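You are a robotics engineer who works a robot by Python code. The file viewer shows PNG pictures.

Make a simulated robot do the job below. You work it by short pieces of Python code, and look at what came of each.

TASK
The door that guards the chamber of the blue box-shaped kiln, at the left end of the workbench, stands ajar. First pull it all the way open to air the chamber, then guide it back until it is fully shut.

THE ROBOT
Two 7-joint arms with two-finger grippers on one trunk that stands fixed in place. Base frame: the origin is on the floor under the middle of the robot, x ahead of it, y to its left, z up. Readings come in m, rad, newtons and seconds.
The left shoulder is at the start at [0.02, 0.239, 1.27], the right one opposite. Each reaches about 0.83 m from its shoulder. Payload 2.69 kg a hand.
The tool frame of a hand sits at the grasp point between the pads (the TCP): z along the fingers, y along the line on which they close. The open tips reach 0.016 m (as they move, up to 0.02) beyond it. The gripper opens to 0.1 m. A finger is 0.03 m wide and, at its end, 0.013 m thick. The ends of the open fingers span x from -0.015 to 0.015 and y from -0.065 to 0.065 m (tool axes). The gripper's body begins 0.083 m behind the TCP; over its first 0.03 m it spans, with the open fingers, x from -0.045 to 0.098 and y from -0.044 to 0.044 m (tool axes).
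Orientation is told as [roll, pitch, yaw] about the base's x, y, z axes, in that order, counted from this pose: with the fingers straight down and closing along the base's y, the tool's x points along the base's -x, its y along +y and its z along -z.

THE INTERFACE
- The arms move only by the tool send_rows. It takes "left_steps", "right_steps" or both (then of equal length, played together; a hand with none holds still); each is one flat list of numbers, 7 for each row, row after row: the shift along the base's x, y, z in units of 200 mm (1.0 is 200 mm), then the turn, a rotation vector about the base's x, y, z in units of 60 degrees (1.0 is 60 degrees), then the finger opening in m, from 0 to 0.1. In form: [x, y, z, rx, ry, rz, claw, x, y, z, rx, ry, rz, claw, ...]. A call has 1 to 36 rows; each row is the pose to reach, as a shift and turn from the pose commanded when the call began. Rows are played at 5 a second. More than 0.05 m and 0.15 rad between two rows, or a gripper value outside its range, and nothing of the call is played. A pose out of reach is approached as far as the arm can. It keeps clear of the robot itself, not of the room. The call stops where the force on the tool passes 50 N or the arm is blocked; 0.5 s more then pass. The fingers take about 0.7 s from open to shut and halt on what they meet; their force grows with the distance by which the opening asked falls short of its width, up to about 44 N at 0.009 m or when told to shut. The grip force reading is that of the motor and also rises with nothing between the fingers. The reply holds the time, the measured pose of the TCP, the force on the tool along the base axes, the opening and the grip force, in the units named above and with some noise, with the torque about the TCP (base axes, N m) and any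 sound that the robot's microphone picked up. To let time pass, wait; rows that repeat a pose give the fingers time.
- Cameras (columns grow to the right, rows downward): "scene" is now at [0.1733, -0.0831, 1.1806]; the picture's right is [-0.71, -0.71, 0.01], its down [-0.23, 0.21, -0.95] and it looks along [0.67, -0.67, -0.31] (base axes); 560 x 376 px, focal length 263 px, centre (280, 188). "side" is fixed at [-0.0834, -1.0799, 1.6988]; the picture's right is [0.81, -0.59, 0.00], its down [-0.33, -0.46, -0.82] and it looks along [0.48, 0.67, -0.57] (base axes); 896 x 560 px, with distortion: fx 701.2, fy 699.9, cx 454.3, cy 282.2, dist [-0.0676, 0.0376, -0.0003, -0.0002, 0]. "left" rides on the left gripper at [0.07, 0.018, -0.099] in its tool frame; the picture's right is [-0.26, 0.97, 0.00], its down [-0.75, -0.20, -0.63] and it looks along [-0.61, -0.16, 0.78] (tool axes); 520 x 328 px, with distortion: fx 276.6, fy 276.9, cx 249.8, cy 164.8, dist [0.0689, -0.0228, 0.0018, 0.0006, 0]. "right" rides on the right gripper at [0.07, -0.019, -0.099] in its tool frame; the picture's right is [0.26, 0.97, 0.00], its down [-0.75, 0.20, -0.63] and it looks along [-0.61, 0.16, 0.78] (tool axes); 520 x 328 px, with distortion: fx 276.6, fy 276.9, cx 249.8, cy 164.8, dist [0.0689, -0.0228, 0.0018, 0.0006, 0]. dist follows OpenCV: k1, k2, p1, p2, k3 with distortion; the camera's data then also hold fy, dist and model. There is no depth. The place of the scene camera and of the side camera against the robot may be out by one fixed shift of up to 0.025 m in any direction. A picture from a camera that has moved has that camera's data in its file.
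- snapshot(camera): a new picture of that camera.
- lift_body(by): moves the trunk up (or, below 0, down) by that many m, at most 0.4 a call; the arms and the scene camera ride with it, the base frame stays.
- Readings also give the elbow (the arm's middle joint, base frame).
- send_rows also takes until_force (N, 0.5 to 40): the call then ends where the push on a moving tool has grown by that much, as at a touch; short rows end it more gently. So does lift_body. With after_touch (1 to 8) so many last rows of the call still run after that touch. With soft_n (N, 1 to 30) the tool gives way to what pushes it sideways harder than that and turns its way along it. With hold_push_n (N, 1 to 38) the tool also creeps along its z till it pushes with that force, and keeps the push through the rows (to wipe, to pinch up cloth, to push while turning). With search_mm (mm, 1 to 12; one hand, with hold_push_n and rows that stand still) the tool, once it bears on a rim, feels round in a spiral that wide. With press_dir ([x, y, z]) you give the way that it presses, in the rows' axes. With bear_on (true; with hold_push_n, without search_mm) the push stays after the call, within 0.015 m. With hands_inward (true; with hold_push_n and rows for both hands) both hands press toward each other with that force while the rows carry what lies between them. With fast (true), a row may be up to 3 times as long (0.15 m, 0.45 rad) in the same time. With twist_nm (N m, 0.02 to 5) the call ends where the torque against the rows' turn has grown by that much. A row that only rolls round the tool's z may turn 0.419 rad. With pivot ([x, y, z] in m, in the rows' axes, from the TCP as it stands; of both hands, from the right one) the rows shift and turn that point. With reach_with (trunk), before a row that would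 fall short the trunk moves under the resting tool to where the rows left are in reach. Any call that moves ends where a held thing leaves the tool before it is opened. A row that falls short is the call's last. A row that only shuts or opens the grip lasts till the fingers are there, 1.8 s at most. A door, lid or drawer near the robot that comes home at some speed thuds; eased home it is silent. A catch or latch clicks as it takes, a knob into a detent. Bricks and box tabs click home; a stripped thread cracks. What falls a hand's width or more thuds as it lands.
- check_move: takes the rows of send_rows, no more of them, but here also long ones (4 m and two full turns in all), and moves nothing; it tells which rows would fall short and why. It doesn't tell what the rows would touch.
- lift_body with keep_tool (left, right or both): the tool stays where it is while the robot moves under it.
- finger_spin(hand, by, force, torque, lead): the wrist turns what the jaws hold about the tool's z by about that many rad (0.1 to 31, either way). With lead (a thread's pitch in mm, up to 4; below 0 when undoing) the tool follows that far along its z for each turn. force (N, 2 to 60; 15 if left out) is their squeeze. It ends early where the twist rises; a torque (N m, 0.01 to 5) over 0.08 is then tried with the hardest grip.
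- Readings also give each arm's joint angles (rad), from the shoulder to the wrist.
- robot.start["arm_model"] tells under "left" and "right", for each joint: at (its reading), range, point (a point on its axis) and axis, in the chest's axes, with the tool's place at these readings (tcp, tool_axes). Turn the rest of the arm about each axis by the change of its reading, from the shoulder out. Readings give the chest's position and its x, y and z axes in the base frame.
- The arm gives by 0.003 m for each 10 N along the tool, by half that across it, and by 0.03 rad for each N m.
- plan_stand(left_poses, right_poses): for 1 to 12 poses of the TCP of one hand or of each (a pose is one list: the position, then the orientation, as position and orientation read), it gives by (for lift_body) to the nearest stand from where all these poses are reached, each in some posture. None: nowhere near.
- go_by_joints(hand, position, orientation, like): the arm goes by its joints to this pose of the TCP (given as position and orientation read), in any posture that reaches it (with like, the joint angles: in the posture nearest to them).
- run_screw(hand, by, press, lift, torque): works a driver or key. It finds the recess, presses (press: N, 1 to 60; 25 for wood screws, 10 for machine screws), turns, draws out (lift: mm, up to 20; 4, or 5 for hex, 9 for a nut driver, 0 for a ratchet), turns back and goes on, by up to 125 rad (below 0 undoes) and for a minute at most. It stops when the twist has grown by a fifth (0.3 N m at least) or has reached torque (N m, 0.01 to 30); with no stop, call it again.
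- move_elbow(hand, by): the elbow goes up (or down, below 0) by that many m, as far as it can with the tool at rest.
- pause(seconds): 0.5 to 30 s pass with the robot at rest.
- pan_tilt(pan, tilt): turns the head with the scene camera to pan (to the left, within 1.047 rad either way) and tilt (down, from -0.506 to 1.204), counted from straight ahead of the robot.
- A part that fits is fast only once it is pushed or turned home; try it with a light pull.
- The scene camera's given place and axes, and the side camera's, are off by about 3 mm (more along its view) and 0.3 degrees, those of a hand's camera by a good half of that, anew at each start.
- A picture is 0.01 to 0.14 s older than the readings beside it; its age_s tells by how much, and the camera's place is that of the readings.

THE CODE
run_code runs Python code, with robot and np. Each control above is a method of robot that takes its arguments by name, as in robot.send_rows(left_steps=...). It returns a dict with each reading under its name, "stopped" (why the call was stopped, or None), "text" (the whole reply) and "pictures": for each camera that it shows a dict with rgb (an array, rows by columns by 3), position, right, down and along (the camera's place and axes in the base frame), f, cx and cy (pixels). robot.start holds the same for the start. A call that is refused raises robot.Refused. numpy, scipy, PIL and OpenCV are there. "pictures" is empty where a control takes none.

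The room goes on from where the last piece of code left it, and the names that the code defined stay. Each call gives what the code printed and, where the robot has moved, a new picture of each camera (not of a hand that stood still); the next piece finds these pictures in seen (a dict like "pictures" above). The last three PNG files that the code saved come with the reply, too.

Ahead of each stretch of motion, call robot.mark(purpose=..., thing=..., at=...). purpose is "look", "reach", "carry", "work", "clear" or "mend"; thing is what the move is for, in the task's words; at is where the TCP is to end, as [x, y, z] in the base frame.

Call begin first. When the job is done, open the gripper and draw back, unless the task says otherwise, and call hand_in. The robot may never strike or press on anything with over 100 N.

Request:
begin()

```text
The code runs in /workdir/runs/start0.
time: 0.0
left_position: [0.428, -0.0494, 1.1467]
left_orientation: [0.0, 0.001, 0.0]
left_force: [0.4, -0.3, -0.4]
left_moment: [-0.02, 0.01, 0.01]
left_grip_width: 0.1001
left_gripper_force: 0.0
left_joint angles: [1.983, 0.075, 1.347, 1.524, 1.979, 1.414, -1.77]
left_elbow: [0.3173, 0.2343, 1.3945]
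right_position: [0.2974, -0.3953, 1.155]
right_orientation: [0.002, 0.002, 0.0]
right_force: [-0.6, 0.1, 0.6]
right_moment: [0.02, 0.01, -0.01]
right_grip_width: 0.1002
right_gripper_force: 0.1
right_joint angles: [2.96, 0.068, -0.569, 2.279, 0.087, -0.661, -0.639]
right_elbow: [0.1026, -0.2761, 1.5814]
trunk travel left (down, up): [-0.496, 0.194]
chest position: [0.0227, -0.0006, 1.2683]
chest axes: [[0.9999, 0.0003, -0.0173], [-0.0003, 1.0, 0.0], [0.0173, 0.0, 0.9999]]
head pan, tilt: [-0.787, 0.307]
at 0 s; pictures: scene, right, left, side
```

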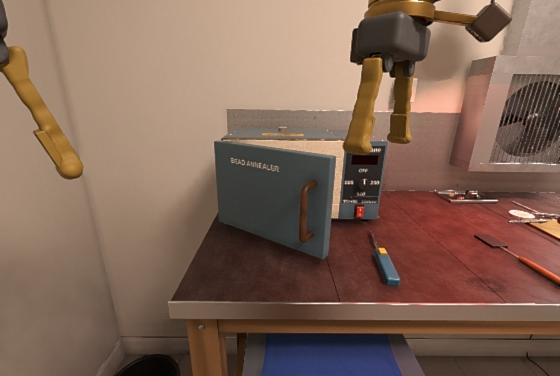

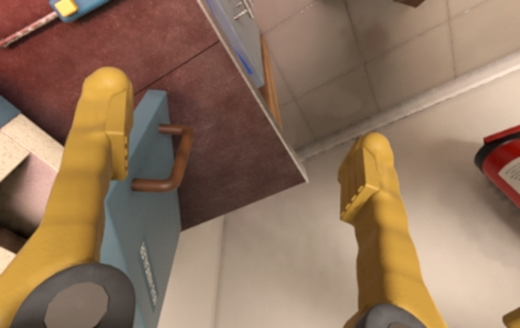

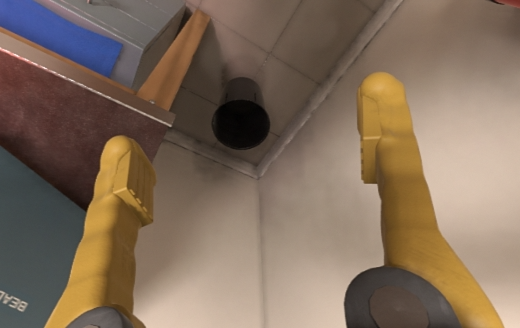

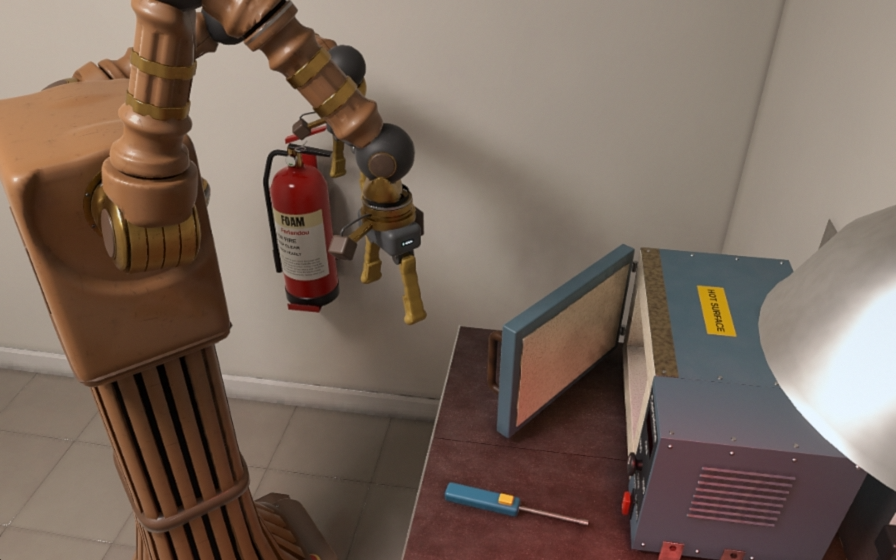

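```python
import numpy as np, cv2, json
from PIL import Image
S=robot.start
print(S.keys())
for k,p in S['pictures'].items():
    print(k,{a:(b if a!='rgb' else b.shape) for a,b in p.items()})
print(json.dumps(S['arm_model'],default=str))
def up(p,name,box=None,s=3):
    im=p['rgb']
    if box is None: box=(0,0,im.shape[1],im.shape[0])
    x0,y0,x1,y1=box
    c=cv2.resize(np.ascontiguousarray(im[y0:y1,x0:x1]),None,fx=s,fy=s,interpolation=cv2.INTER_CUBIC)
    Image.fromarray(c).save(name)
P=S['pictures']
up(P['scene'],'a.png',(190,100,410,290),5)
up(P['side'],'b.png',(440,220,720,460),4)
up(P['right'],'c.png',(0,0,320,328),3)
```

```text
dict_keys(['stopped', 'text', 'time', 'left_position', 'left_orientation', 'left_force', 'left_moment', 'left_grip_width', 'left_gripper_force', 'left_joint angles', 'left_elbow', 'right_position', 'right_orientation', 'right_force', 'right_moment', 'right_grip_width', 'right_gripper_force', 'right_joint angles', 'right_elbow', 'trunk travel left (down, up)', 'chest position', 'chest axes', 'head pan, tilt', 'pictures', 'arm_model'])
scene {'position': array([ 0.1733, -0.0831,  1.1806]), 'right': array([-0.7079, -0.7062,  0.0122]), 'down': array([-0.23  ,  0.2141, -0.9494]), 'along': array([ 0.6678, -0.6748, -0.314 ]), 'f': 263.2, 'cx': 280.0, 'cy': 188.0, 'age_s': 0.04, 'rgb': (376, 560, 3)}
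right {'position': array([ 0.2264, -0.4164,  1.2559]), 'right': array([-0.2584,  0.966 ,  0.0039]), 'down': array([0.7498, 0.198 , 0.6314]), 'along': array([ 0.6092,  0.166 , -0.7755]), 'f': 276.6, 'cx': 249.8, 'cy': 164.8, 'fy': 276.9, 'dist': array([ 0.0689, -0.0228,  0.0018,  0.0006,  0.    ]), 'model': 'radial', 'age_s': 0.045, 'rgb': (328, 520, 3)}
left {'position': array([ 0.3588, -0.0322,  1.2445]), 'right': array([0.2583, 0.9661, 0.001 ]), 'down': array([ 0.7496, -0.2011,  0.6306]), 'along': array([ 0.6094, -0.1621, -0.776 ]), 'f': 276.6, 'cx': 249.8, 'cy': 164.8, 'fy': 276.9, 'dist': array([ 0.0689, -0.0228,  0.0018,  0.0006,  0.    ]), 'model': 'radial', 'age_s': 0.032, 'rgb': (328, 520, 3)}
side {'position': array([-0.0834, -1.0799,  1.6988]), 'right': array([ 0.8085, -0.5884,  0.    ]), 'down': array([-0.3345, -0.4596, -0.8227]), 'along': array([ 0.4841,  0.6652, -0.5684]), 'f': 701.2, 'cx': 454.3, 'cy': 282.2, 'fy': 699.9, 'dist': array([-0.0676,  0.0376, -0.0003, -0.0002,  0.    ]), 'model': 'radial', 'age_s': 0.071, 'rgb': (560, 896, 3)}
{"left": {"at": [1.98304, 0.07557, 1.34792, 1.52437, 1.97868, 1.41302, -1.77011], "range": [[-1.15192, 2.96706], [-0.40143, 2.56563], [-2.56563, 2.56563], [0.03491, 2.51327], [-2.86234, 2.86234], [-2.00713, 2.00713], [-3.00197, 3.00197]], "point": [[-0.0019, 0.1698, 0.0004], [-0.0019, 0.2389, 0.0004], [0.0858, 0.2462, 0.0406], [0.2951, 0.2344, 0.1293], [0.3408, 0.1458, 0.1274], [0.3814, -0.0501, 0.0969], [0.3833, -0.05, 0.0419]], "axis": [[0.0, -1.0, 0.0], [-0.4165, 0.0, 0.9091], [-0.9065, -0.0755, -0.4153], [0.391, 0.2205, -0.8936], [-0.2009, 0.9679, 0.1509], [0.9796, 0.1981, 0.0335], [-0.0341, -0.0006, 0.9994]], "slides": [false, false, false, false, false, false, false], "tcp": [0.3884, -0.0499, -0.108], "tool_axes": [[-0.9994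, -0.0001, -0.0341], [-0.0001, 1.0, 0.0006], [0.0341, 0.0006, -0.9994]]}, "right": {"at": [2.95973, 0.06859, -0.56863, 2.2787, 0.08762, -0.66218, -0.63914], "range": [[-1.15192, 2.96706], [-0.40143, 2.56563], [-2.56563, 2.56563], [0.03491, 2.51327], [-2.86234, 2.86234], [-2.00713, 2.00713], [-3.00197, 3.00197]], "point": [[-0.0019, -0.1697, 0.0004], [-0.0019, -0.2388, 0.0004], [0.0139, -0.2454, 0.0956], [0.0752, -0.2767, 0.3126], [0.1443, -0.3232, 0.2578], [0.2497, -0.3968, 0.1014], [0.2516, -0.3966, 0.0465]], "axis": [[0.0, -1.0, 0.0], [0.9865, 0.0, -0.1638], [0.1635, -0.0685, 0.9842], [0.5406, 0.8407, -0.0313], [0.5207, -0.3635, -0.7725], [-0.5963, -0.8024, -0.0243], [0.035, 0.0043, -0.9994]], "slides": [false, false, false, false, false, false, false], "tcp": [0.2569, -0.3959, -0.1034], "tool_axes": [[-0.9994, 0.0004, -0.035], [0.0002, 1.0, 0.0043], [0.035, 0.0043, -0.9994]]}}
at 0 s; pictures: a.png, b.png, c.png
```

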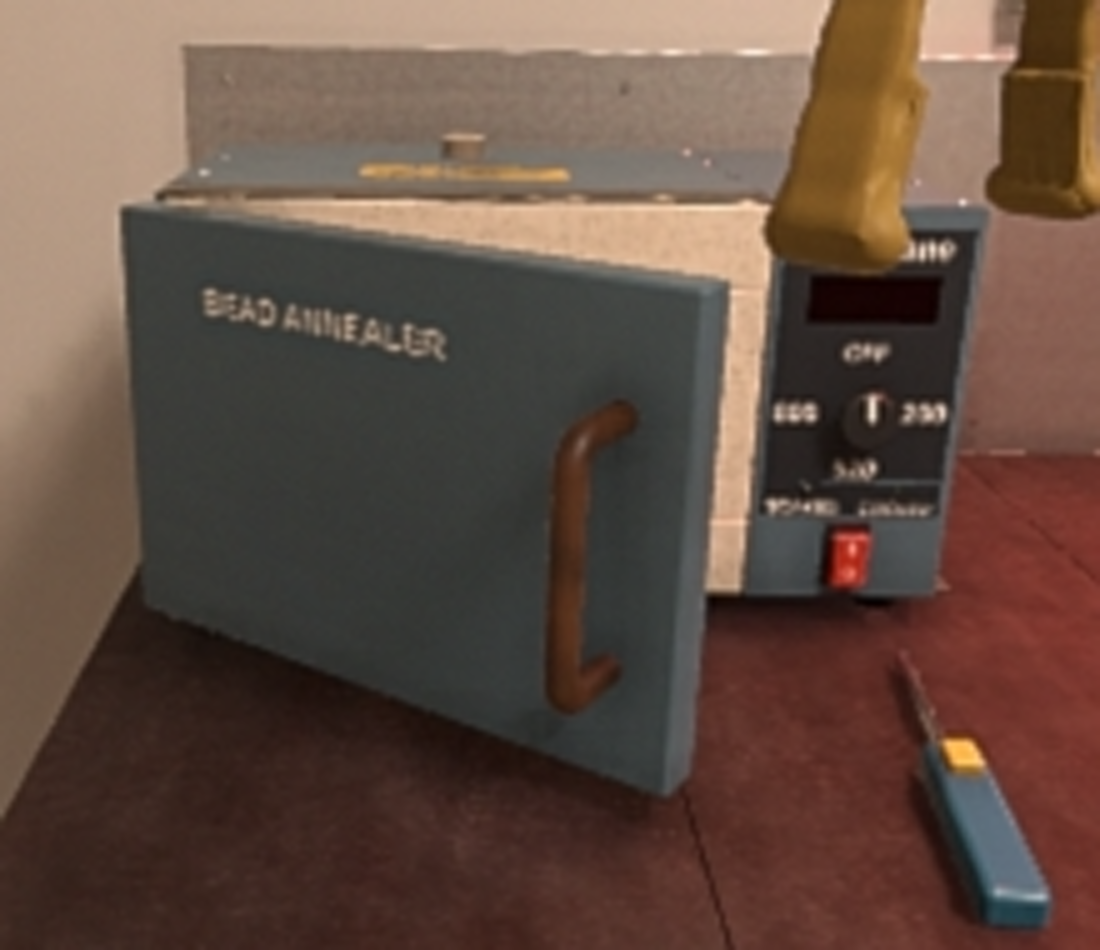

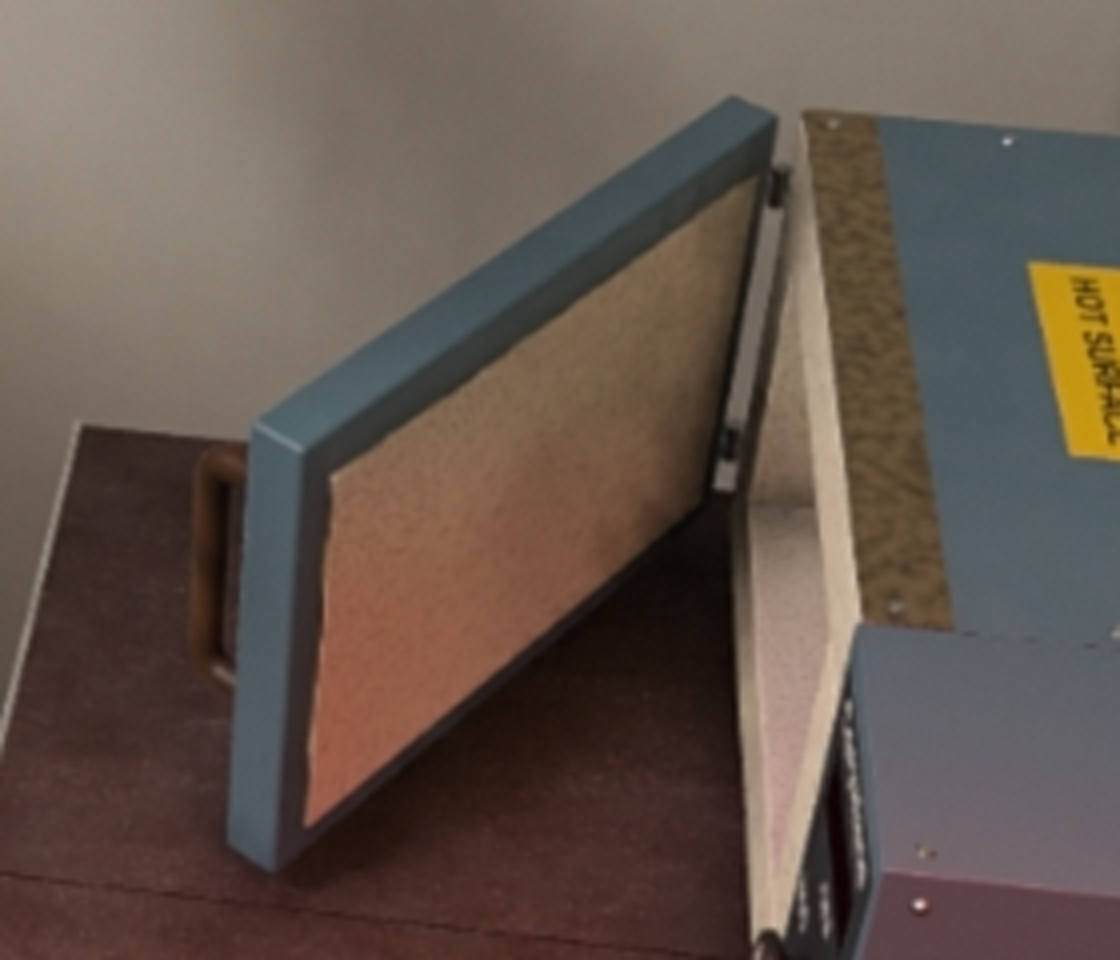

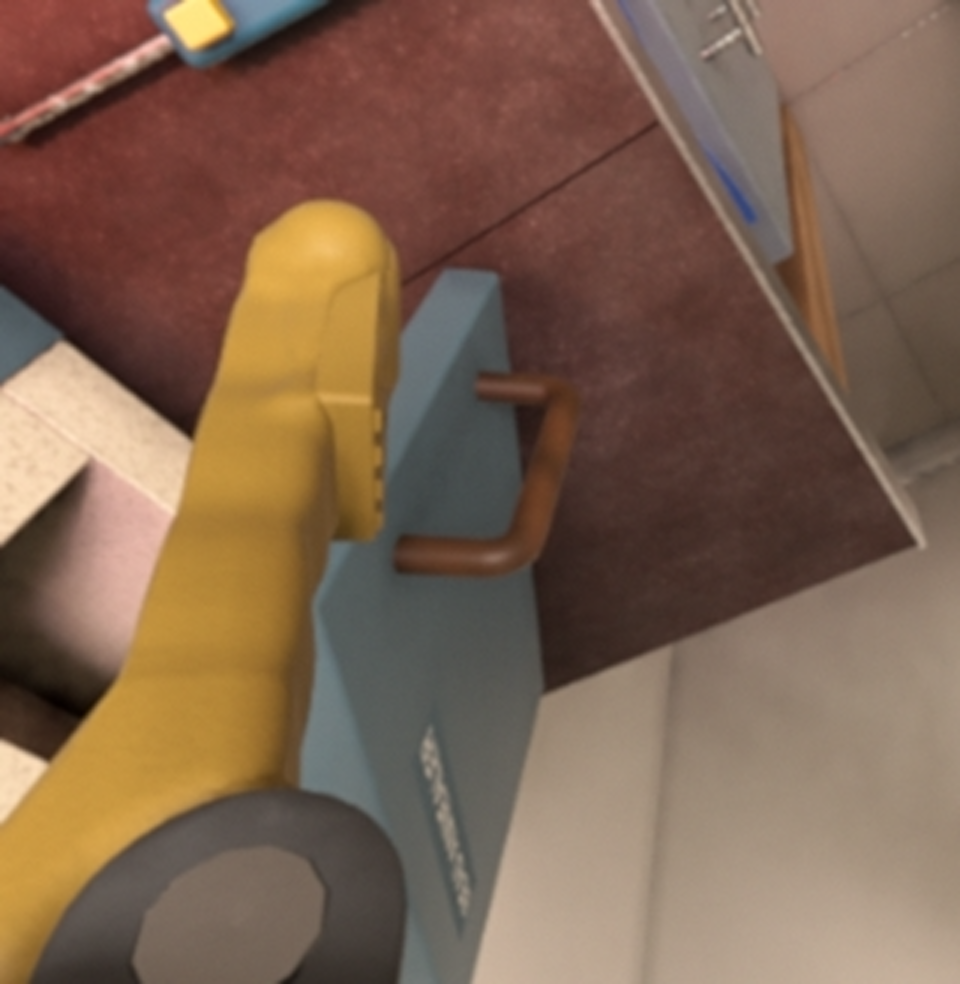

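```python
from scipy.optimize import least_squares
from scipy.spatial.transform import Rotation as Rot
def Kd(p):
    K=np.array([[p['f'],0,p['cx']],[0,p.get('fy',p['f']),p['cy']],[0,0,1.]])
    return K,np.array(p.get('dist',np.zeros(5)),float)
def Rc(p):
    M=np.array([p['right'],p['down'],p['along']]);u,_,v=np.linalg.svd(M);return u@v
def proj(p,X,sh=np.zeros(3),rv=np.zeros(3)):
    X=np.atleast_2d(X);K,d=Kd(p)
    c=(X-p['position']-sh)@(Rc(p)@Rot.from_rotvec(rv).as_matrix()).T
    return cv2.projectPoints(c.astype(float),np.zeros(3),np.zeros(3),K,d)[0].reshape(-1,2)
def ray(p,uv):
    K,d=Kd(p);n=cv2.undistortPoints(np.array([[uv]],float),K,d).ravel()
    r=np.array([n[0],n[1],1])@Rc(p);return r/np.linalg.norm(r)
sc=lambda x,y:(x/5+190,y/5+100)
sd=lambda x,y:(x/4+440,y/4+220)
rt=lambda x,y:(x/3,y/3)
obs={
'A':dict(scene=sc(702,292),side=sd(255,424),right=rt(316,602)),
'B':dict(scene=sc(728,282),side=sd(302,452)),
'C':dict(scene=sc(667,797),side=sd(229,842),right=rt(497,272)),
'D':dict(scene=sc(691,778),side=sd(274,873),right=rt(443,269)),
'E':dict(scene=sc(122,208),side=sd(733,95)),
'H':dict(scene=(169,302),side=sd(78,422),right=rt(924,546),left=(175,115)),
'ht':dict(scene=sc(625,415),right=rt(398,553)),
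'hb':dict(scene=sc(608,668),right=rt(477,386)),
'bt':dict(scene=sc(572,442),right=rt(518,555),side=sd(207,462)),
'bb':dict(scene=sc(563,698),right=rt(566,393),side=sd(203,660)),
'K1':dict(scene=sc(157,195),side=sd(803,110)),
'K2':dict(scene=sc(775,205),side=sd(862,623)),
'Y':dict(scene=sc(962,752),side=(506,497.5),right=rt(196,20)),
}
names=list(obs)
def res(x,same=False):
    sh={'scene':x[0:3]+x[3:6],'side':x[0:3]+x[6:9],'right':np.zeros(3),'left':np.zeros(3)}
    r=[]
    for i,n in enumerate(names):
        X=x[9+3*i:12+3*i]
        for c,uv in obs[n].items():
            r+=list(proj(P[c],X,sh[c])[0]-np.array(uv))
    r+=list(x[0:3]/0.02)+list(x[3:9]/(0.003 if same else 0.02))
    return np.array(r)
for same in (True,False):
    x0=np.r_[np.zeros(9),np.tile([0.5,-0.45,1.0],len(names))]
    o=least_squares(res,x0,args=(same,))
    print(same,o.cost,(o.x[0:3]+o.x[3:6]).round(4),(o.x[0:3]+o.x[6:9]).round(4))
    for i,n in enumerate(names): print(n,o.x[9+3*i:12+3*i].round(4))
    print(o.fun.round(1))
up(P['side'],'a.png',(300,100,480,340),4)
up(P['scene'],'b.png',None,2)
up(P['left'],'c.png',None,2)
```

```text
True 45.42341317417633 [-0.023   0.002   0.0124] [-0.0158 -0.005   0.0165]
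A [ 0.4226 -0.4878  1.0927]
B [ 0.4261 -0.5103  1.0933]
C [ 0.4214 -0.4872  0.8784]
D [ 0.426  -0.5111  0.8774]
E [ 0.7306 -0.4334  1.0941]
H [ 0.546  -0.2088  0.856 ]
ht [ 0.4516 -0.4824  1.0408]
hb [ 0.4536 -0.4831  0.9279]
bt [ 0.4422 -0.442   1.0397]
bb [ 0.4426 -0.4426  0.9337]
K1 [ 0.7423 -0.4617  1.0966]
K2 [ 0.5153 -0.6891  1.0952]
Y [ 0.3451 -0.6022  0.8851]
[-0.   0.2 -0.2  0.3 -0.1  0.3  0.   0.   0.  -0.  -0.1 -0.4 -0.   0.3
  0.2 -0.  -0.2 -1.4  0.4  0.6  0.9 -0.5  0.2  0.3  0.  -0.2 -0.9  2.3
 -2.1  1.4  1.7 -2.6 -2.   6.5 -0.4 -0.4 -0.  -0.3 -0.4 -0.3 -0.  -0.3
  0.7  0.2  0.4 -1.1  1.3 -1.7  0.3 -0.3  0.5 -0.4  0.6 -0.2  0.2  0.4
  0.  -0.3  0.3  0.4  0.1 -0.2  0.6 -0.6  0.2  0.2  0.4  0.1 -1.  -0.1
  0.7 -1.3  1.2 -0.6  1.1 -1.2  0.7]
False 38.37893613107235 [-0.0245  0.0065  0.0122] [-0.0244 -0.0192  0.0286]
A [ 0.425  -0.4887  1.0909]
B [ 0.4287 -0.512   1.0918]
C [ 0.4239 -0.4885  0.8731]
D [ 0.4288 -0.5127  0.8719]
E [ 0.7388 -0.4343  1.0931]
H [ 0.5475 -0.2076  0.8535]
ht [ 0.4539 -0.483   1.0387]
hb [ 0.456  -0.4839  0.9243]
bt [ 0.4448 -0.4424  1.0373]
bb [ 0.4453 -0.4431  0.9296]
K1 [ 0.7508 -0.4632  1.0957]
K2 [ 0.5201 -0.6946  1.0937]
Y [ 0.3469 -0.6054  0.879 ]
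[-0.2  0.3 -0.5  0.5 -0.2  0.4 -0.1 -0.1 -0.   0.1 -0.2 -0.2 -0.   0.
  0.  -0.2 -0.3 -1.2  0.4  0.3  0.7 -0.7 -0.  -0.  -0.   0.   0.3  1.5
 -2.6  1.5  1.8 -2.8 -0.6  6.3 -0.4 -0.4 -0.  -0.3 -0.4 -0.3 -0.  -0.4
  0.6  0.3  0.3 -1.   1.2 -1.5  0.2 -0.2  0.4 -0.5  0.6 -0.3  0.   0.
  0.  -0.   0.2  0.2  0.1 -0.1  0.3 -0.1  0.4 -0.2  0.3 -0.2 -0.8 -0.2
  0.7 -0.4  0.5 -0.1 -0.4 -0.7  0.8]
at 0 s; pictures: a.png, b.png, c.png
```

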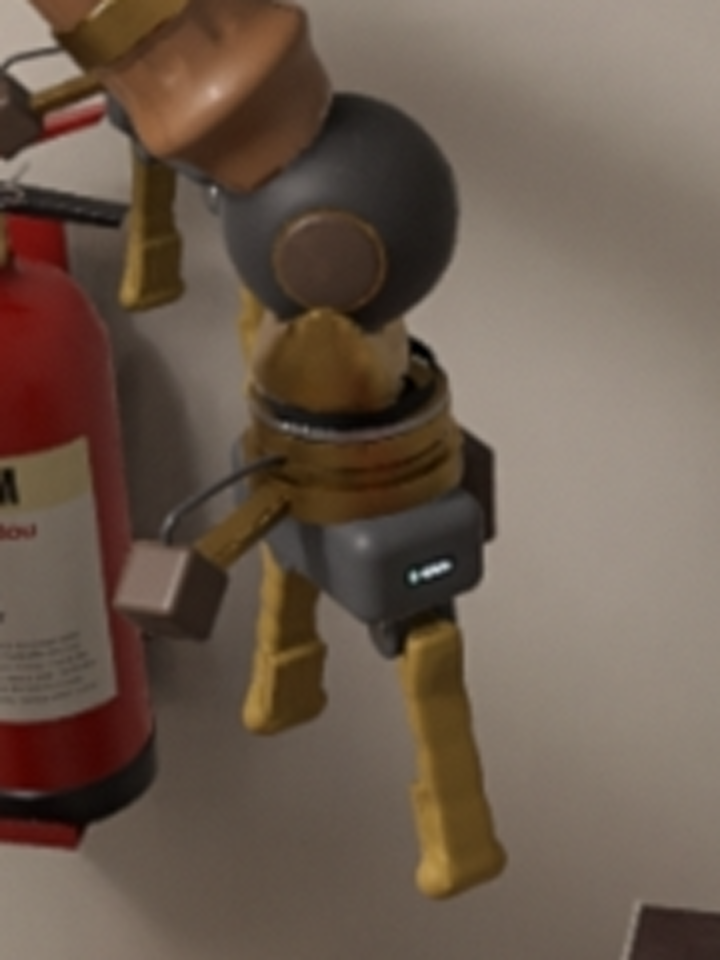

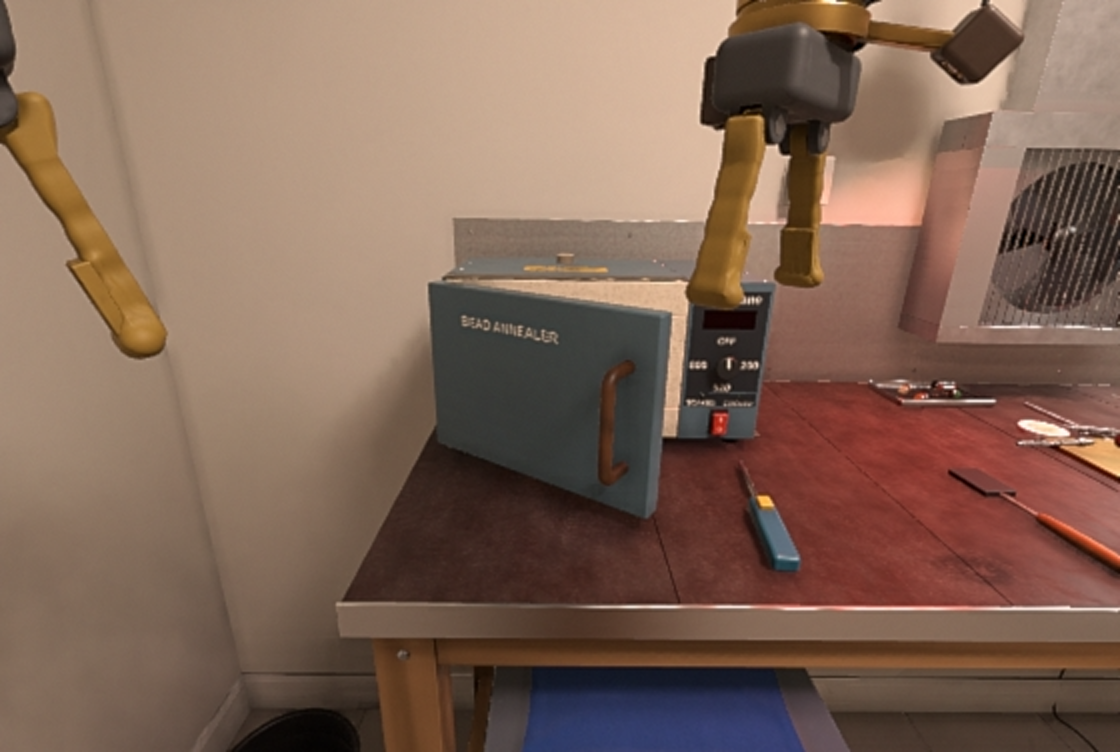

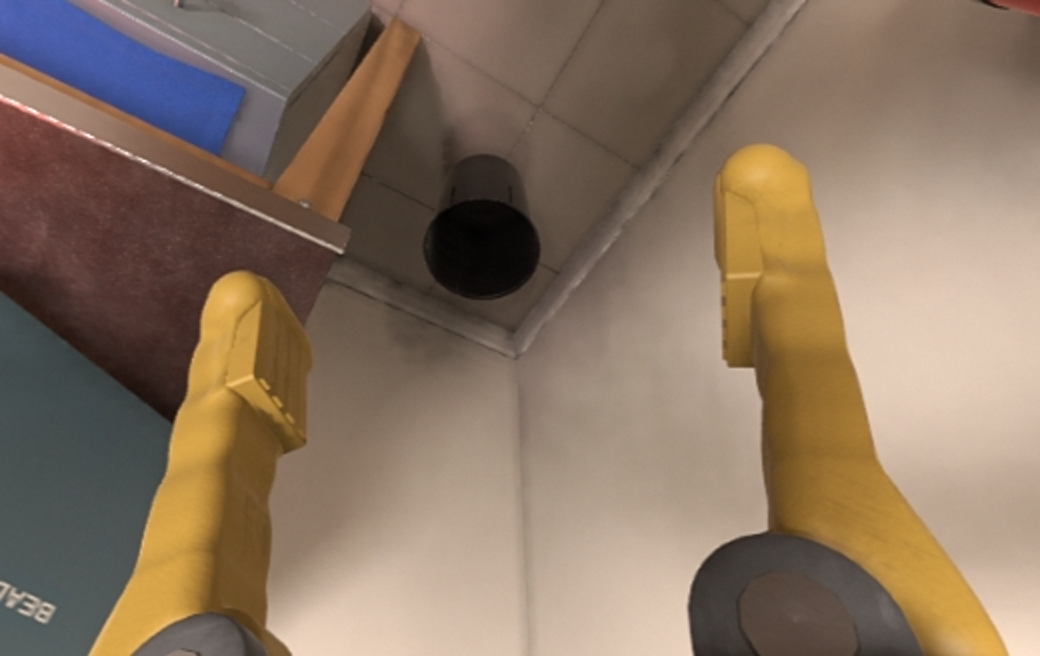

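```python
obs['H']['left']=(172,126.3)
rp=np.array(S['right_position']);lp=np.array(S['left_position'])
known=[('scene',rp+[0,0.057,-0.012],(358,148)),('scene',rp+[0,-0.057,-0.012],(399.5,139.5)),
('side',rp+[0,0.057,-0.012],(300+285/4,100+712/4)),('side',rp+[0,-0.057,-0.012],(300+461/4,100+874/4)),
('scene',lp+[0,-0.057,-0.012],(71.5,171))]
cams=['scene','side','right','left']
def unpack(x):
    sh={'scene':x[0:3]+x[3:6],'side':x[0:3]+x[6:9],'right':x[9:12],'left':x[12:15]}
    rv={c:x[15+3*i:18+3*i] for i,c in enumerate(cams)}
    return sh,rv,{n:x[27+3*i:30+3*i] for i,n in enumerate(names)}
def res(x):
    sh,rv,X=unpack(x);r=[]
    for n in names:
        for c,uv in obs[n].items(): r+=list((proj(P[c],X[n],sh[c],rv[c])[0]-uv)/(1.5 if n in('bt','bb','Y') else 0.6))
    for c,Xk,uv in known: r+=list((proj(P[c],Xk,sh[c],rv[c])[0]-uv)/2.5)
    r+=list(x[0:3]/0.02)+list(x[3:9]/0.003)+list(x[9:15]/0.002)+list(x[15:21]/0.005)+list(x[21:27]/0.003)
    r+=list((X['A']-X['C'])[:2]/0.001)+list((X['B']-X['D'])[:2]/0.001)+[(X['A']-X['E'])[2]/0.001,(X['K1']-X['K2'])[2]/0.001]
    return np.array(r)
o=least_squares(res,np.r_[np.zeros(27),np.tile([0.5,-0.45,1.0],len(names))])
SH,RV,X=unpack(o.x);print(o.cost)
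for c in cams: print(c,SH[c].round(4),RV[c].round(4))
for n in names: print(n,X[n].round(4))
print(o.fun.round(1))
def onz(c,uv,z,p=None):
    p=p or P[c]
    r=Rot.from_rotvec(RV[c]).as_matrix().T@ray(p,uv);o_=p['position']+SH[c];return o_+r*(z-o_[2])/r[2]
zt=X['A'][2]
print('F',onz('side',sd(778,116),zt))
for z in (1.06,1.05,1.04): print('hinge top',onz('side',sd(781,168),z))
for z in (0.93,0.92,0.91): print('hinge bot',onz('side',sd(732,428),z))
up(P['side'],'a.png',(600,235,670,360),8)
print(robot.plan_stand.__doc__, robot.check_move.__doc__)
```

```text
14.298414609333037
scene [-0.0157  0.0042  0.0115] [-0.0002 -0.0015  0.0053]
side [-0.0135  0.0011  0.0143] [0.0023 0.0016 0.0006]
right [ 0.0024  0.0027 -0.001 ] [-0.001  -0.0002 -0.0009]
left [-0.0002  0.0011 -0.0006] [-0.0012 -0.0005 -0.0004]
A [ 0.4247 -0.4847  1.092 ]
B [ 0.4287 -0.5074  1.0923]
C [ 0.4243 -0.4844  0.8775]
D [ 0.4287 -0.5079  0.8767]
E [ 0.7321 -0.4311  1.0927]
H [ 0.5508 -0.21    0.8599]
ht [ 0.4539 -0.4792  1.0401]
hb [ 0.4553 -0.4796  0.9282]
bt [ 0.4448 -0.439   1.0386]
bb [ 0.4452 -0.4397  0.933 ]
K1 [ 0.7436 -0.4594  1.0955]
K2 [ 0.5172 -0.6858  1.095 ]
Y [ 0.3478 -0.5991  0.8844]
[ 0.8  0.5 -0.7  0.  -0.1  0.7  0.6  0.2  0.4 -0.1 -0.   0.2 -0.1  0.3
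 -0.3  0.6 -0.1 -1.6  0.2  0.7  1.3 -0.4 -0.2  0.7  0.1  0.3 -0.4 -0.5
 -0.6 -0.4 -0.9 -0.6  0.2 -0.2 -0.3 -0.3 -0.  -0.2 -0.2 -0.1 -0.  -0.1
  0.6  0.4  0.2 -0.6  0.9 -1.2  0.3  0.2  0.2 -0.1  0.3 -0.3 -0.1  0.6
  0.1  0.1  0.6  0.1  0.1 -0.5  0.6 -0.1  0.   0.2  0.2  0.3 -0.8  0.6
 -0.6  0.2  0.1  0.5  0.  -0.  -1.3  0.1 -0.7  0.1  0.6 -0.4  0.5 -0.4
  0.3 -0.5  0.5  1.2  1.3 -0.5 -0.1  0.5 -0.3 -0.  -0.3  1.1  0.5  0.3
  0.1 -0.3 -0.1 -0.3 -0.4 -0.2 -0.1  0.4 -0.2  0.   0.5 -0.7  0.5]
F [ 0.73623892 -0.45270871  1.09198884]
hinge top [ 0.74804365 -0.45007786  1.06      ]
hinge top [ 0.76098052 -0.44045144  1.05      ]
hinge top [ 0.7739174  -0.43082502  1.04      ]
hinge bot [ 0.73397731 -0.45917054  0.93      ]
hinge bot [ 0.74458697 -0.45125827  0.92      ]
hinge bot [ 0.75519662 -0.44334599  0.91      ]
None None
at 0 s; pictures: a.png
```

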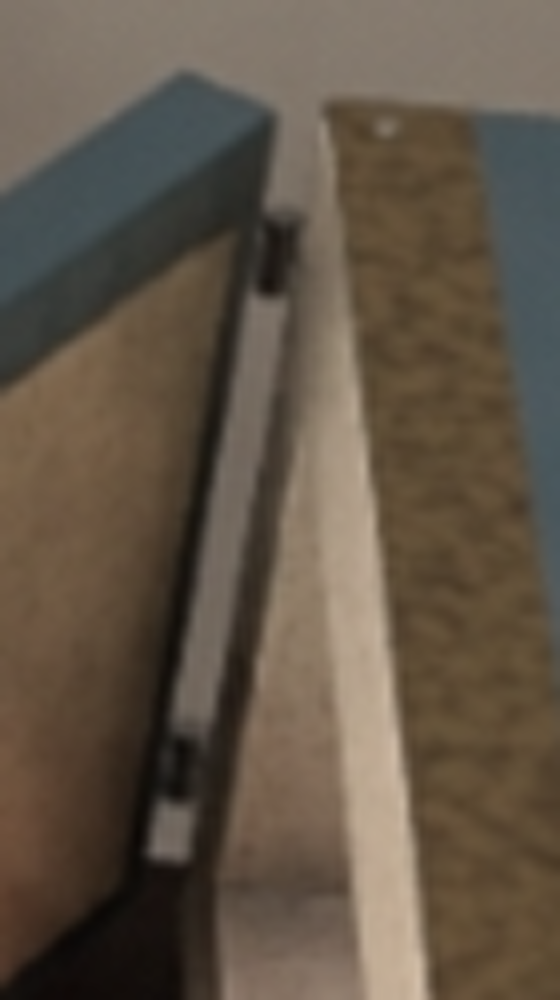

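```python
AM=S['arm_model']
def fk(hand,q,cp,ca):
    m=AM[hand];R=np.eye(3);t=np.zeros(3);pts=[]
    for i in range(7):
        p=np.array(m['point'][i]);a=np.array(m['axis'][i]);a=a/np.linalg.norm(a)
        pts.append(R@p+t)
        Ri=Rot.from_rotvec(a*(q[i]-m['at'][i])).as_matrix()
        t=R@(p-Ri@p)+t;R=R@Ri
    C=np.array(ca).T
    return cp+C@(R@np.array(m['tcp'])+t),C@R@np.array(m['tool_axes']).T,[cp+C@p for p in pts]
cp0=np.array(S['chest position']);ca0=S['chest axes']
print(fk('right',S['right_joint angles'],cp0,ca0))
print(fk('right',S['right_joint angles'],cp0,np.array(ca0).T)[:2])
R0=np.diag([-1.,1,-1])
def Rh(phi,p): return Rot.from_euler('xyz',[0,-(90-p),phi],degrees=True)
def eul(phi,p): return list(Rh(phi,p).as_euler('xyz'))
HG=np.array([0.741,-0.4545]);BAR=np.array([0.4465,-0.4375]);TH0=35.1
def bar(th):
    a=np.radians(TH0-th);v=BAR-HG
    return HG+np.array([v[0]*np.cos(a)-v[1]*np.sin(a),v[0]*np.sin(a)+v[1]*np.cos(a)])
for p in (10,20,30):
  for th,phi in [(0,-20),(35,-45),(90,-45),(100,-48),(105,-50),(110,-55),(115,-58),(120,-60)]:
    try:
        r=robot.plan_stand(right_poses=[list(bar(th))+[0.99]+eul(phi,p)])
        print(p,th,phi,bar(th).round(3),r['text'][:200])
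    except Exception as e: print(e)
```

```text
(array([ 0.27793082, -0.39670001,  1.16056918]), array([[-9.99892787e-01, -8.78622000e-05,  1.84192231e-02],
       [ 1.33889915e-05,  1.00000539e+00,  2.81116060e-03],
       [-1.84208085e-02,  2.79535154e-03, -9.99898001e-01]]), [array([ 0.02085802, -0.17030057,  1.26873283]), array([ 0.02087875, -0.23940057,  1.26873283]), array([ 0.03830116, -0.2459389 ,  1.36365849]), array([ 0.10329762, -0.27709749,  1.57961243]), array([ 0.17144372, -0.32362222,  1.52364454]), array([ 0.27412861, -0.39729492,  1.36547172]), array([ 0.2751178 , -0.39717672,  1.3105448 ])])
(array([ 0.28126717, -0.39685417,  1.16945878]), array([[-9.98656910e-01,  4.15314142e-04,  5.29994550e-02],
       [ 6.13013863e-04,  1.00000529e+00,  2.78973285e-03],
       [-5.29991761e-02,  2.80101703e-03, -9.98662334e-01]]))
10 0 -20 [ 0.49 -0.61] by: 0.0
10 35 -45 [ 0.446 -0.438] by: 0.0
10 90 -45 [ 0.586 -0.204] by: -0.4
10 100 -48 [ 0.631 -0.181] by: -0.4
10 105 -50 [ 0.656 -0.172] by: None
10 110 -55 [ 0.681 -0.166] by: None
10 115 -58 [ 0.706 -0.162] by: None
10 120 -60 [ 0.732 -0.16 ] by: None
20 0 -20 [ 0.49 -0.61] by: 0.0
20 35 -45 [ 0.446 -0.438] by: 0.0
20 90 -45 [ 0.586 -0.204] by: 0.0
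20 100 -48 [ 0.631 -0.181] by: 0.0
20 105 -50 [ 0.656 -0.172] by: None
20 110 -55 [ 0.681 -0.166] by: None
20 115 -58 [ 0.706 -0.162] by: None
20 120 -60 [ 0.732 -0.16 ] by: None
30 0 -20 [ 0.49 -0.61] by: 0.0
30 35 -45 [ 0.446 -0.438] by: 0.0
30 90 -45 [ 0.586 -0.204] by: -0.4
30 100 -48 [ 0.631 -0.181] by: -0.4
30 105 -50 [ 0.656 -0.172] by: None
30 110 -55 [ 0.681 -0.166] by: None
30 115 -58 [ 0.706 -0.162] by: None
30 120 -60 [ 0.732 -0.16 ] by: None
at 0 s; pictures: scene, side
```

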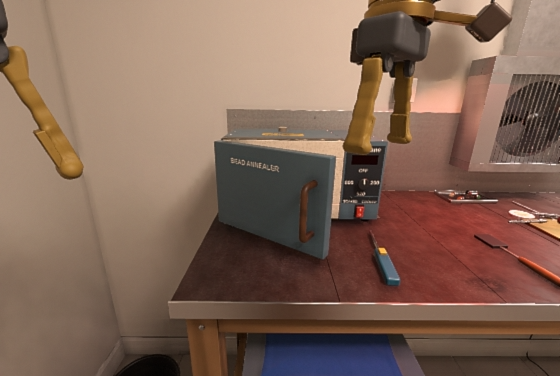

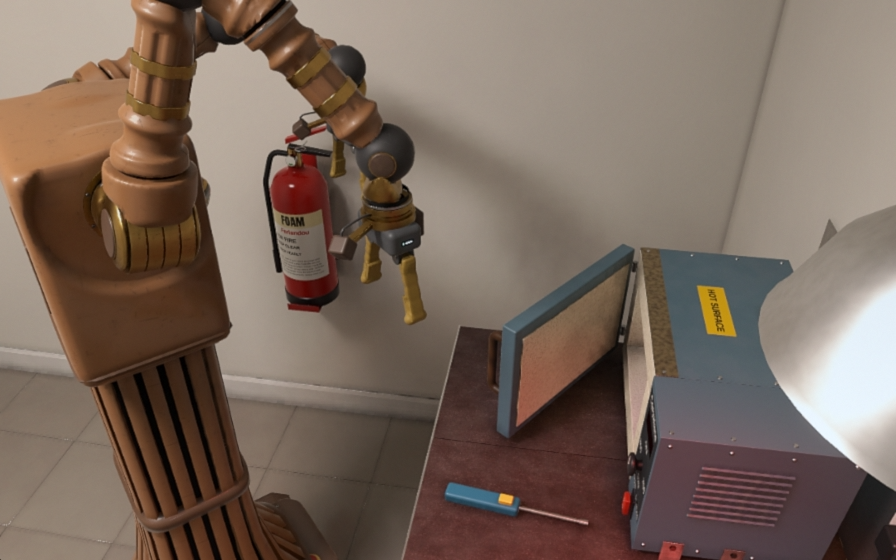

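```python
def row(p0,r0,p1,r1,g):
    return list((np.array(p1)-p0)/0.2)+list((r1*r0.inv()).as_rotvec()/np.radians(60))+[g]
rr0=Rot.from_euler('xyz',S['right_orientation']);lr0=Rot.from_euler('xyz',S['left_orientation'])
for p in (15,30):
    L=[(35,-45),(50,-45),(70,-45),(90,-42),(95,-42),(100,-45),(105,-48),(110,-52),(115,-57)]
    rows=[];lrows=[]
    for th,phi in L:
        rows+=row(rp,rr0,list(bar(th))+[1.0],Rh(phi,p),0.04);lrows+=row(lp,lr0,[0.36,0.27,1.147],lr0,0.1)
    print(robot.check_move(right_steps=rows)['text'])
    print(robot.check_move(right_steps=rows,left_steps=lrows)['text'])
for p in (0,15,30):
  for th,phi in [(90,-45),(100,-48),(105,-50),(110,-50),(110,-55),(115,-58),(120,-60)]:
        r=robot.plan_stand(right_poses=[list(bar(th))+[0.99]+eul(phi,max(p,1))],left_poses=[[0.36,0.27,1.0,0,0,0]])
        r2=robot.plan_stand(left_poses=[list(bar(th))+[0.99]+eul(phi,max(p,1))])
        print(p,th,phi,r['text'][:100],'| left',r2['text'][:100])
```

```text
right hand would fall short: row 4, 9 (row 4: the arm would meet the other arm; short by 0.034 m and 0.017 rad; no clear posture reaches the last pose from here; it does with the tool turned by [0.07, -0.105, 0.506] rad about the base axes; with reach_with the robot looks for a place from which the rows are in reach)
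right hand would fall short: row 9 (row 9: the arm is stretched; short by 0.025 m and 0.087 rad; no clear posture reaches the last pose from here; it does with the tool turned by [0.07, -0.105, 0.506] rad about the base axes; with reach_with the robot looks for a place from which the rows are in reach)
right hand would fall short: row 4, 5, 6, 7, 8, 9 (row 4: the arm would meet the other arm; short by 0.084 m and 0.035 rad; no clear posture reaches the last pose from here; it does with the tool turned by [0.14, -0.209, 0.454] rad about the base axes; with reach_with the robot looks for a place from which the rows are in reach)
right hand would fall short: row 9 (row 9: the arm is stretched; short by 0.019 m and 0.052 rad; no clear posture reaches the last pose from here; it does with the tool turned by [0.14, -0.209, 0.454] rad about the base axes; with reach_with the robot looks for a place from which the rows are in reach)
0 90 -45 by: 0.0 | left by: -0.2
0 100 -48 by: 0.0 | left by: -0.2
0 105 -50 by: None | left by: -0.2
0 110 -50 by: None | left by: -0.2
0 110 -55 by: None | left by: None
0 115 -58 by: None | left by: None
0 120 -60 by: None | left by: None
15 90 -45 by: 0.0 | left by: -0.2
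15 100 -48 by: 0.0 | left by: -0.2
15 105 -50 by: None | left by: -0.2
15 110 -50 by: None | left by: -0.2
15 110 -55 by: None | left by: None
15 115 -58 by: None | left by: None
15 120 -60 by: None | left by: None
30 90 -45 by: -0.4 | left by: -0.1
30 100 -48 by: -0.4 | left by: -0.1
30 105 -50 by: None | left by: -0.2
30 110 -50 by: None | left by: None
30 110 -55 by: None | left by: None
30 115 -58 by: None | left by: None
30 120 -60 by: None | left by: None
at 0 s; pictures: scene, side
```

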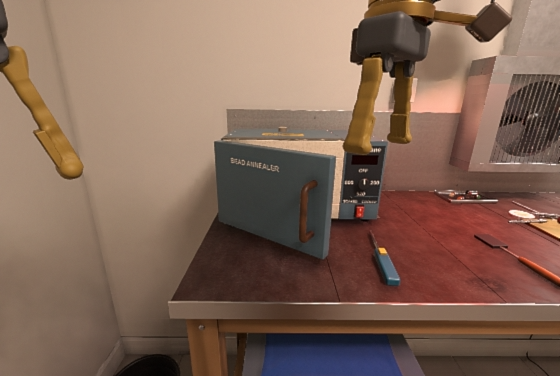

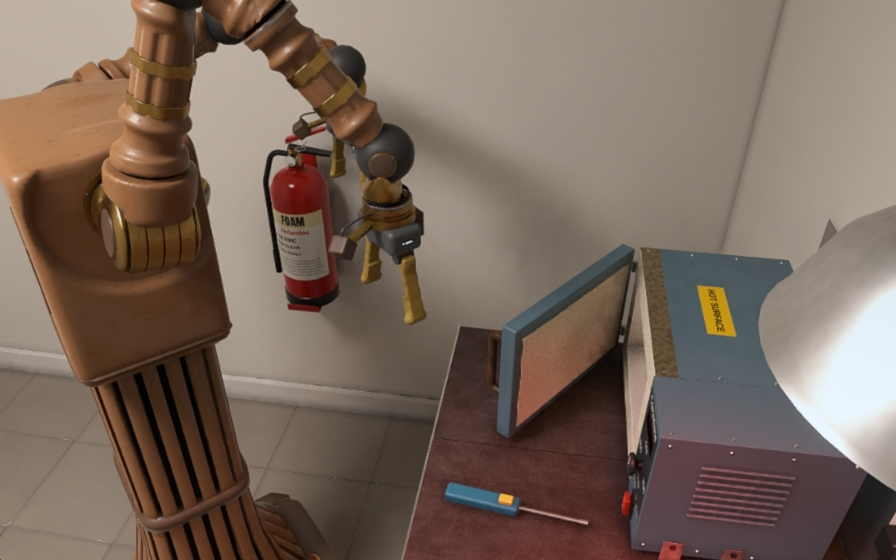

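```python
from scipy.spatial.transform import Slerp
PIT=20;ZG=0.99
def zdir(phi,p=PIT): return Rh(phi,p).apply([0,0,-1])
def ease(n):
    t=np.arange(1,n+1)/n;return t*t*(3-2*t)
def path(p0,r0,p1,r1,g0,g1,n):
    sl=Slerp([0,1],Rot.concatenate([r0,r1]));out=[]
    for s in ease(n): out+=row(p0,r0,p0+(np.array(p1)-p0)*s,sl(s),g0+(g1-g0)*s)
    return out
pre=np.r_[BAR,ZG]-0.06*zdir(-48)
print(pre,(Rh(-48,PIT)*rr0.inv()).magnitude())
dz=np.array([0,0,0.1])
rows=path(rp,rr0,pre+dz,Rh(-48,PIT),0.1,0.04,16)
for lt in ([0.39,0.12,1.147],[0.38,0.16,1.147]):
    rw=list(rows);lw=path(lp,lr0,lt,lr0,0.1,0.1,16)
    for th,phi in [(35,-48),(50,-48),(70,-48),(90,-48),(100,-48),(105,-50),(110,-55),(113,-57),(116,-59),(100,-48),(70,-40),(35,-30),(15,-25),(0,-22)]:
        rw+=row(rp,rr0,np.r_[bar(th),ZG]+dz,Rh(phi,PIT),0.04);lw+=lw[-7:]
    print(robot.check_move(right_steps=rw,left_steps=lw)['text'])
```

```text
[ 0.40877337 -0.39560034  1.01052121] 1.452786049844674
right hand would fall short: row 9, 10, 11, 12, 13, 14, 15, 25 (row 9: joint 4 at its end (1 is at the shoulder); short by 0.008 m and 0.105 rad; another posture of the arm reaches the last pose; with reach_with the robot looks for a place from which the rows are in reach)
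right hand would fall short: row 9, 10, 11, 12, 13, 14, 15, 25 (row 9: joint 4 at its end (1 is at the shoulder); short by 0.008 m and 0.105 rad; another posture of the arm reaches the last pose; with reach_with the robot looks for a place from which the rows are in reach)
at 0 s; pictures: scene, side
```

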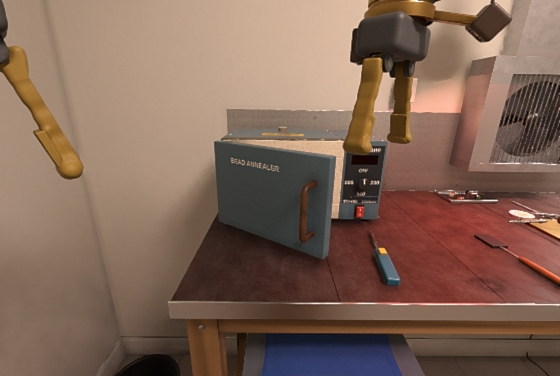

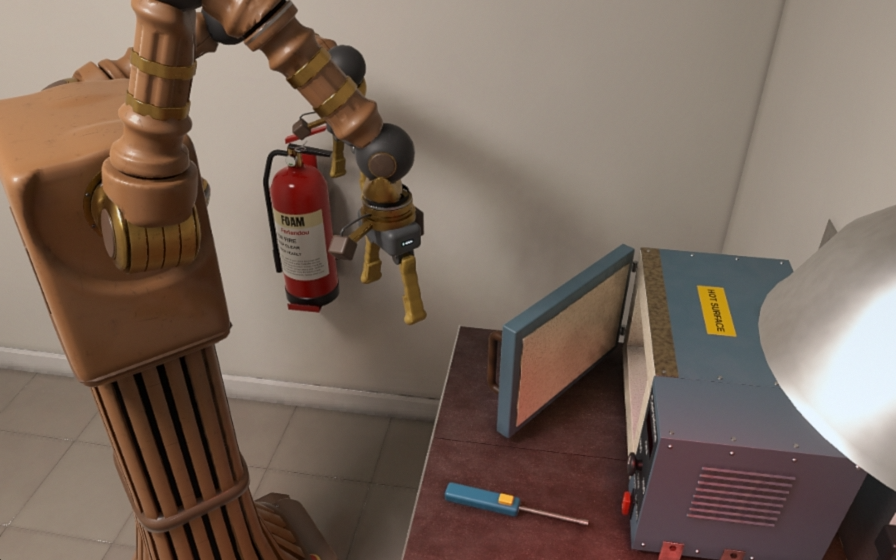

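```python
def approach(p0,r0,p1,r1,n=16,k=0.6):
    sl=Slerp([0,1],Rot.concatenate([r0,r1]));out=[]
    for s in ease(n):
        sp=s+k*s*(1-s);sr=s-0.25*s*(1-s)
        out+=row(p0,r0,p0+(np.array(p1)-p0)*sp,sl(sr),0.1-0.06*s)
    return out
def steps(rows):
    a=np.vstack([np.zeros(7),np.array(rows).reshape(-1,7)])
    r=Rot.from_rotvec(a[:,3:6]*np.radians(60))
    return np.linalg.norm(np.diff(a[:,:3],axis=0),axis=1).max()*0.2,(r[1:]*r[:-1].inv()).magnitude().max()
pre=np.r_[BAR,ZG]-0.055*zdir(-48)
for d in (0.1,0.08):
  dz=np.array([0,0,d])
  for k in (0.3,0.6):
    rw=approach(rp,rr0,pre+[0,0,d],Rh(-48,PIT),17,k);lw=path(lp,lr0,[0.39,0.14,1.147],lr0,0.1,0.1,17)
    print(d,k,steps(rw))
    for th,phi in [(35,-48),(50,-48),(70,-48),(90,-48),(100,-48),(105,-50),(110,-55),(113,-57),(116,-59),(100,-48),(70,-40),(35,-30),(15,-25),(0,-22)]:
        rw+=row(rp,rr0,np.r_[bar(th),ZG]+dz,Rh(phi,PIT),0.04);lw+=lw[-7:]
    print(robot.check_move(right_steps=rw,left_steps=lw)['text'])
```

```text
0.1 0.3 (np.float64(0.011349557661827745), np.float64(0.131790475286003))
right hand would fall short: row 26 (row 26: the arm is stretched; short by 0.016 m and 0.035 rad; another posture of the arm reaches the last pose; with reach_with the robot looks for a place from which the rows are in reach)
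0.1 0.6 (np.float64(0.012421154850878842), np.float64(0.131790475286003))
right hand would fall short: row 26 (row 26: the arm is stretched; short by 0.017 m and 0.035 rad; another posture of the arm reaches the last pose; with reach_with the robot looks for a place from which the rows are in reach)
0.08 0.3 (np.float64(0.012156562349246355), np.float64(0.131790475286003))
right hand would fall short: row 25, 26 (row 25: the arm is stretched; short by 0.004 m and 0.0 rad; another posture of the arm reaches the last pose; with reach_with the robot looks for a place from which the rows are in reach)
0.08 0.6 (np.float64(0.013304354926730695), np.float64(0.131790475286003))
right hand would fall short: row 25, 26 (row 25: the arm is stretched; short by 0.004 m and 0.0 rad; another posture of the arm reaches the last pose; with reach_with the robot looks for a place from which the rows are in reach)
at 0 s; pictures: scene, side
```

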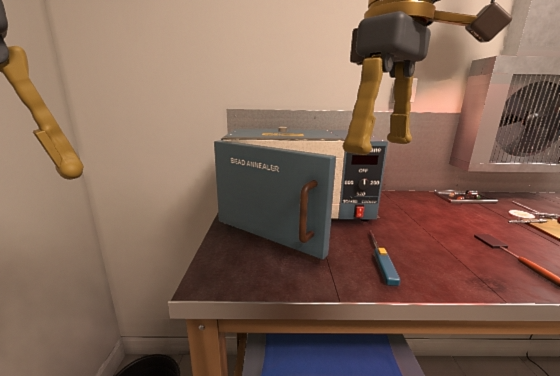

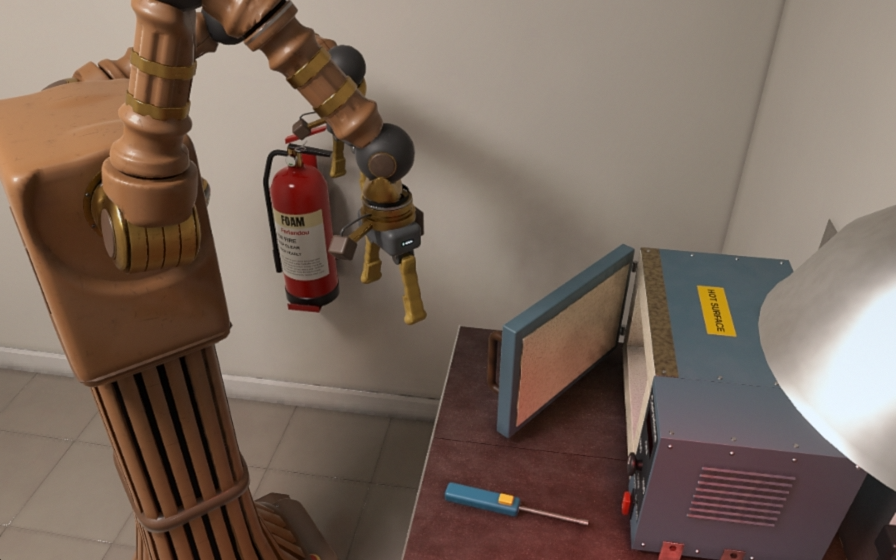

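```python
robot.mark(purpose='reach',thing='handle of the kiln door',at=[float(v) for v in np.r_[BAR,ZG]])
r=robot.lift_body(by=-0.1);print(r['text'])
rp1=np.array(r['right_position']);lp1=np.array(r['left_position'])
rr1=Rot.from_euler('xyz',r['right_orientation']);lr1=Rot.from_euler('xyz',r['left_orientation'])
rw=approach(rp1,rr1,pre,Rh(-48,PIT),17,0.45);lw=path(lp1,lr1,[0.39,0.14,lp1[2]],lr1,0.1,0.1,17)
c=robot.check_move(right_steps=rw,left_steps=lw)['text'];print(c)
if 'short' not in c:
    r=robot.send_rows(right_steps=rw,left_steps=lw);print(r['text'])
    CP=pre.copy();CR=Rh(-48,PIT)
```

```text
time: 1.9
left_position: [0.429, -0.0487, 1.0474]
left_orientation: [0.0, 0.003, 0.0]
left_force: [0.2, 0.0, -0.2]
left_moment: [0.04, 0.0, 0.02]
left_grip_width: 0.1001
left_gripper_force: 0.1
left_joint angles: [1.983, 0.077, 1.347, 1.52, 1.979, 1.414, -1.775]
left_elbow: [0.3169, 0.2337, 1.2933]
right_position: [0.2963, -0.3948, 1.0556]
right_orientation: [0.003, 0.002, 0.0]
right_force: [0.0, -0.1, 0.7]
right_moment: [0.01, -0.05, -0.03]
right_grip_width: 0.1002
right_gripper_force: 0.0
right_joint angles: [2.957, 0.07, -0.56, 2.276, 0.087, -0.661, -0.632]
right_elbow: [0.1015, -0.2776, 1.4793]
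trunk travel left (down, up): [-0.396, 0.294]
chest position: [0.0197, 0.001, 1.1703]
chest axes: [[0.9998, 0.0002, -0.0174], [-0.0002, 1.0, 0.0001], [0.0174, -0.0001, 0.9998]]
head pan, tilt: [-0.787, 0.307]
every row is in reach
time: 6.7
left_position: [0.3866, 0.1405, 1.0472]
left_orientation: [0.001, 0.001, 0.0]
left_force: [-0.7, -0.7, 0.5]
left_moment: [0.01, 0.0, 0.0]
left_grip_width: 0.1001
left_gripper_force: 0.1
left_joint angles: [2.075, 0.672, 1.276, 2.059, 1.915, 1.419, -1.838]
left_elbow: [0.2582, 0.4179, 1.2951]
right_position: [0.411, -0.4003, 1.008]
right_orientation: [0.0, -1.222, -0.839]
right_force: [-1.1, 0.1, 0.1]
right_moment: [0.0, 0.03, 0.02]
right_grip_width: 0.0405
right_gripper_force: 0.0
right_joint angles: [2.381, -0.017, -0.082, 2.48, 0.742, 1.257, 0.138]
right_elbow: [0.2605, -0.2328, 1.3831]
left joints allow a turn about the tool's z of: [1.047, -5.585]
right joints allow a turn about the tool's z of: [4.189, -0.698]
trunk travel left (down, up): [-0.396, 0.294]
chest position: [0.0195, 0.0012, 1.1705]
chest axes: [[0.9999, 0.0001, -0.0173], [-0.0001, 1.0, 0.0], [0.0173, 0.0, 0.9999]]
head pan, tilt: [-0.787, 0.307]
at 7 s; pictures: scene, right, left, side
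```

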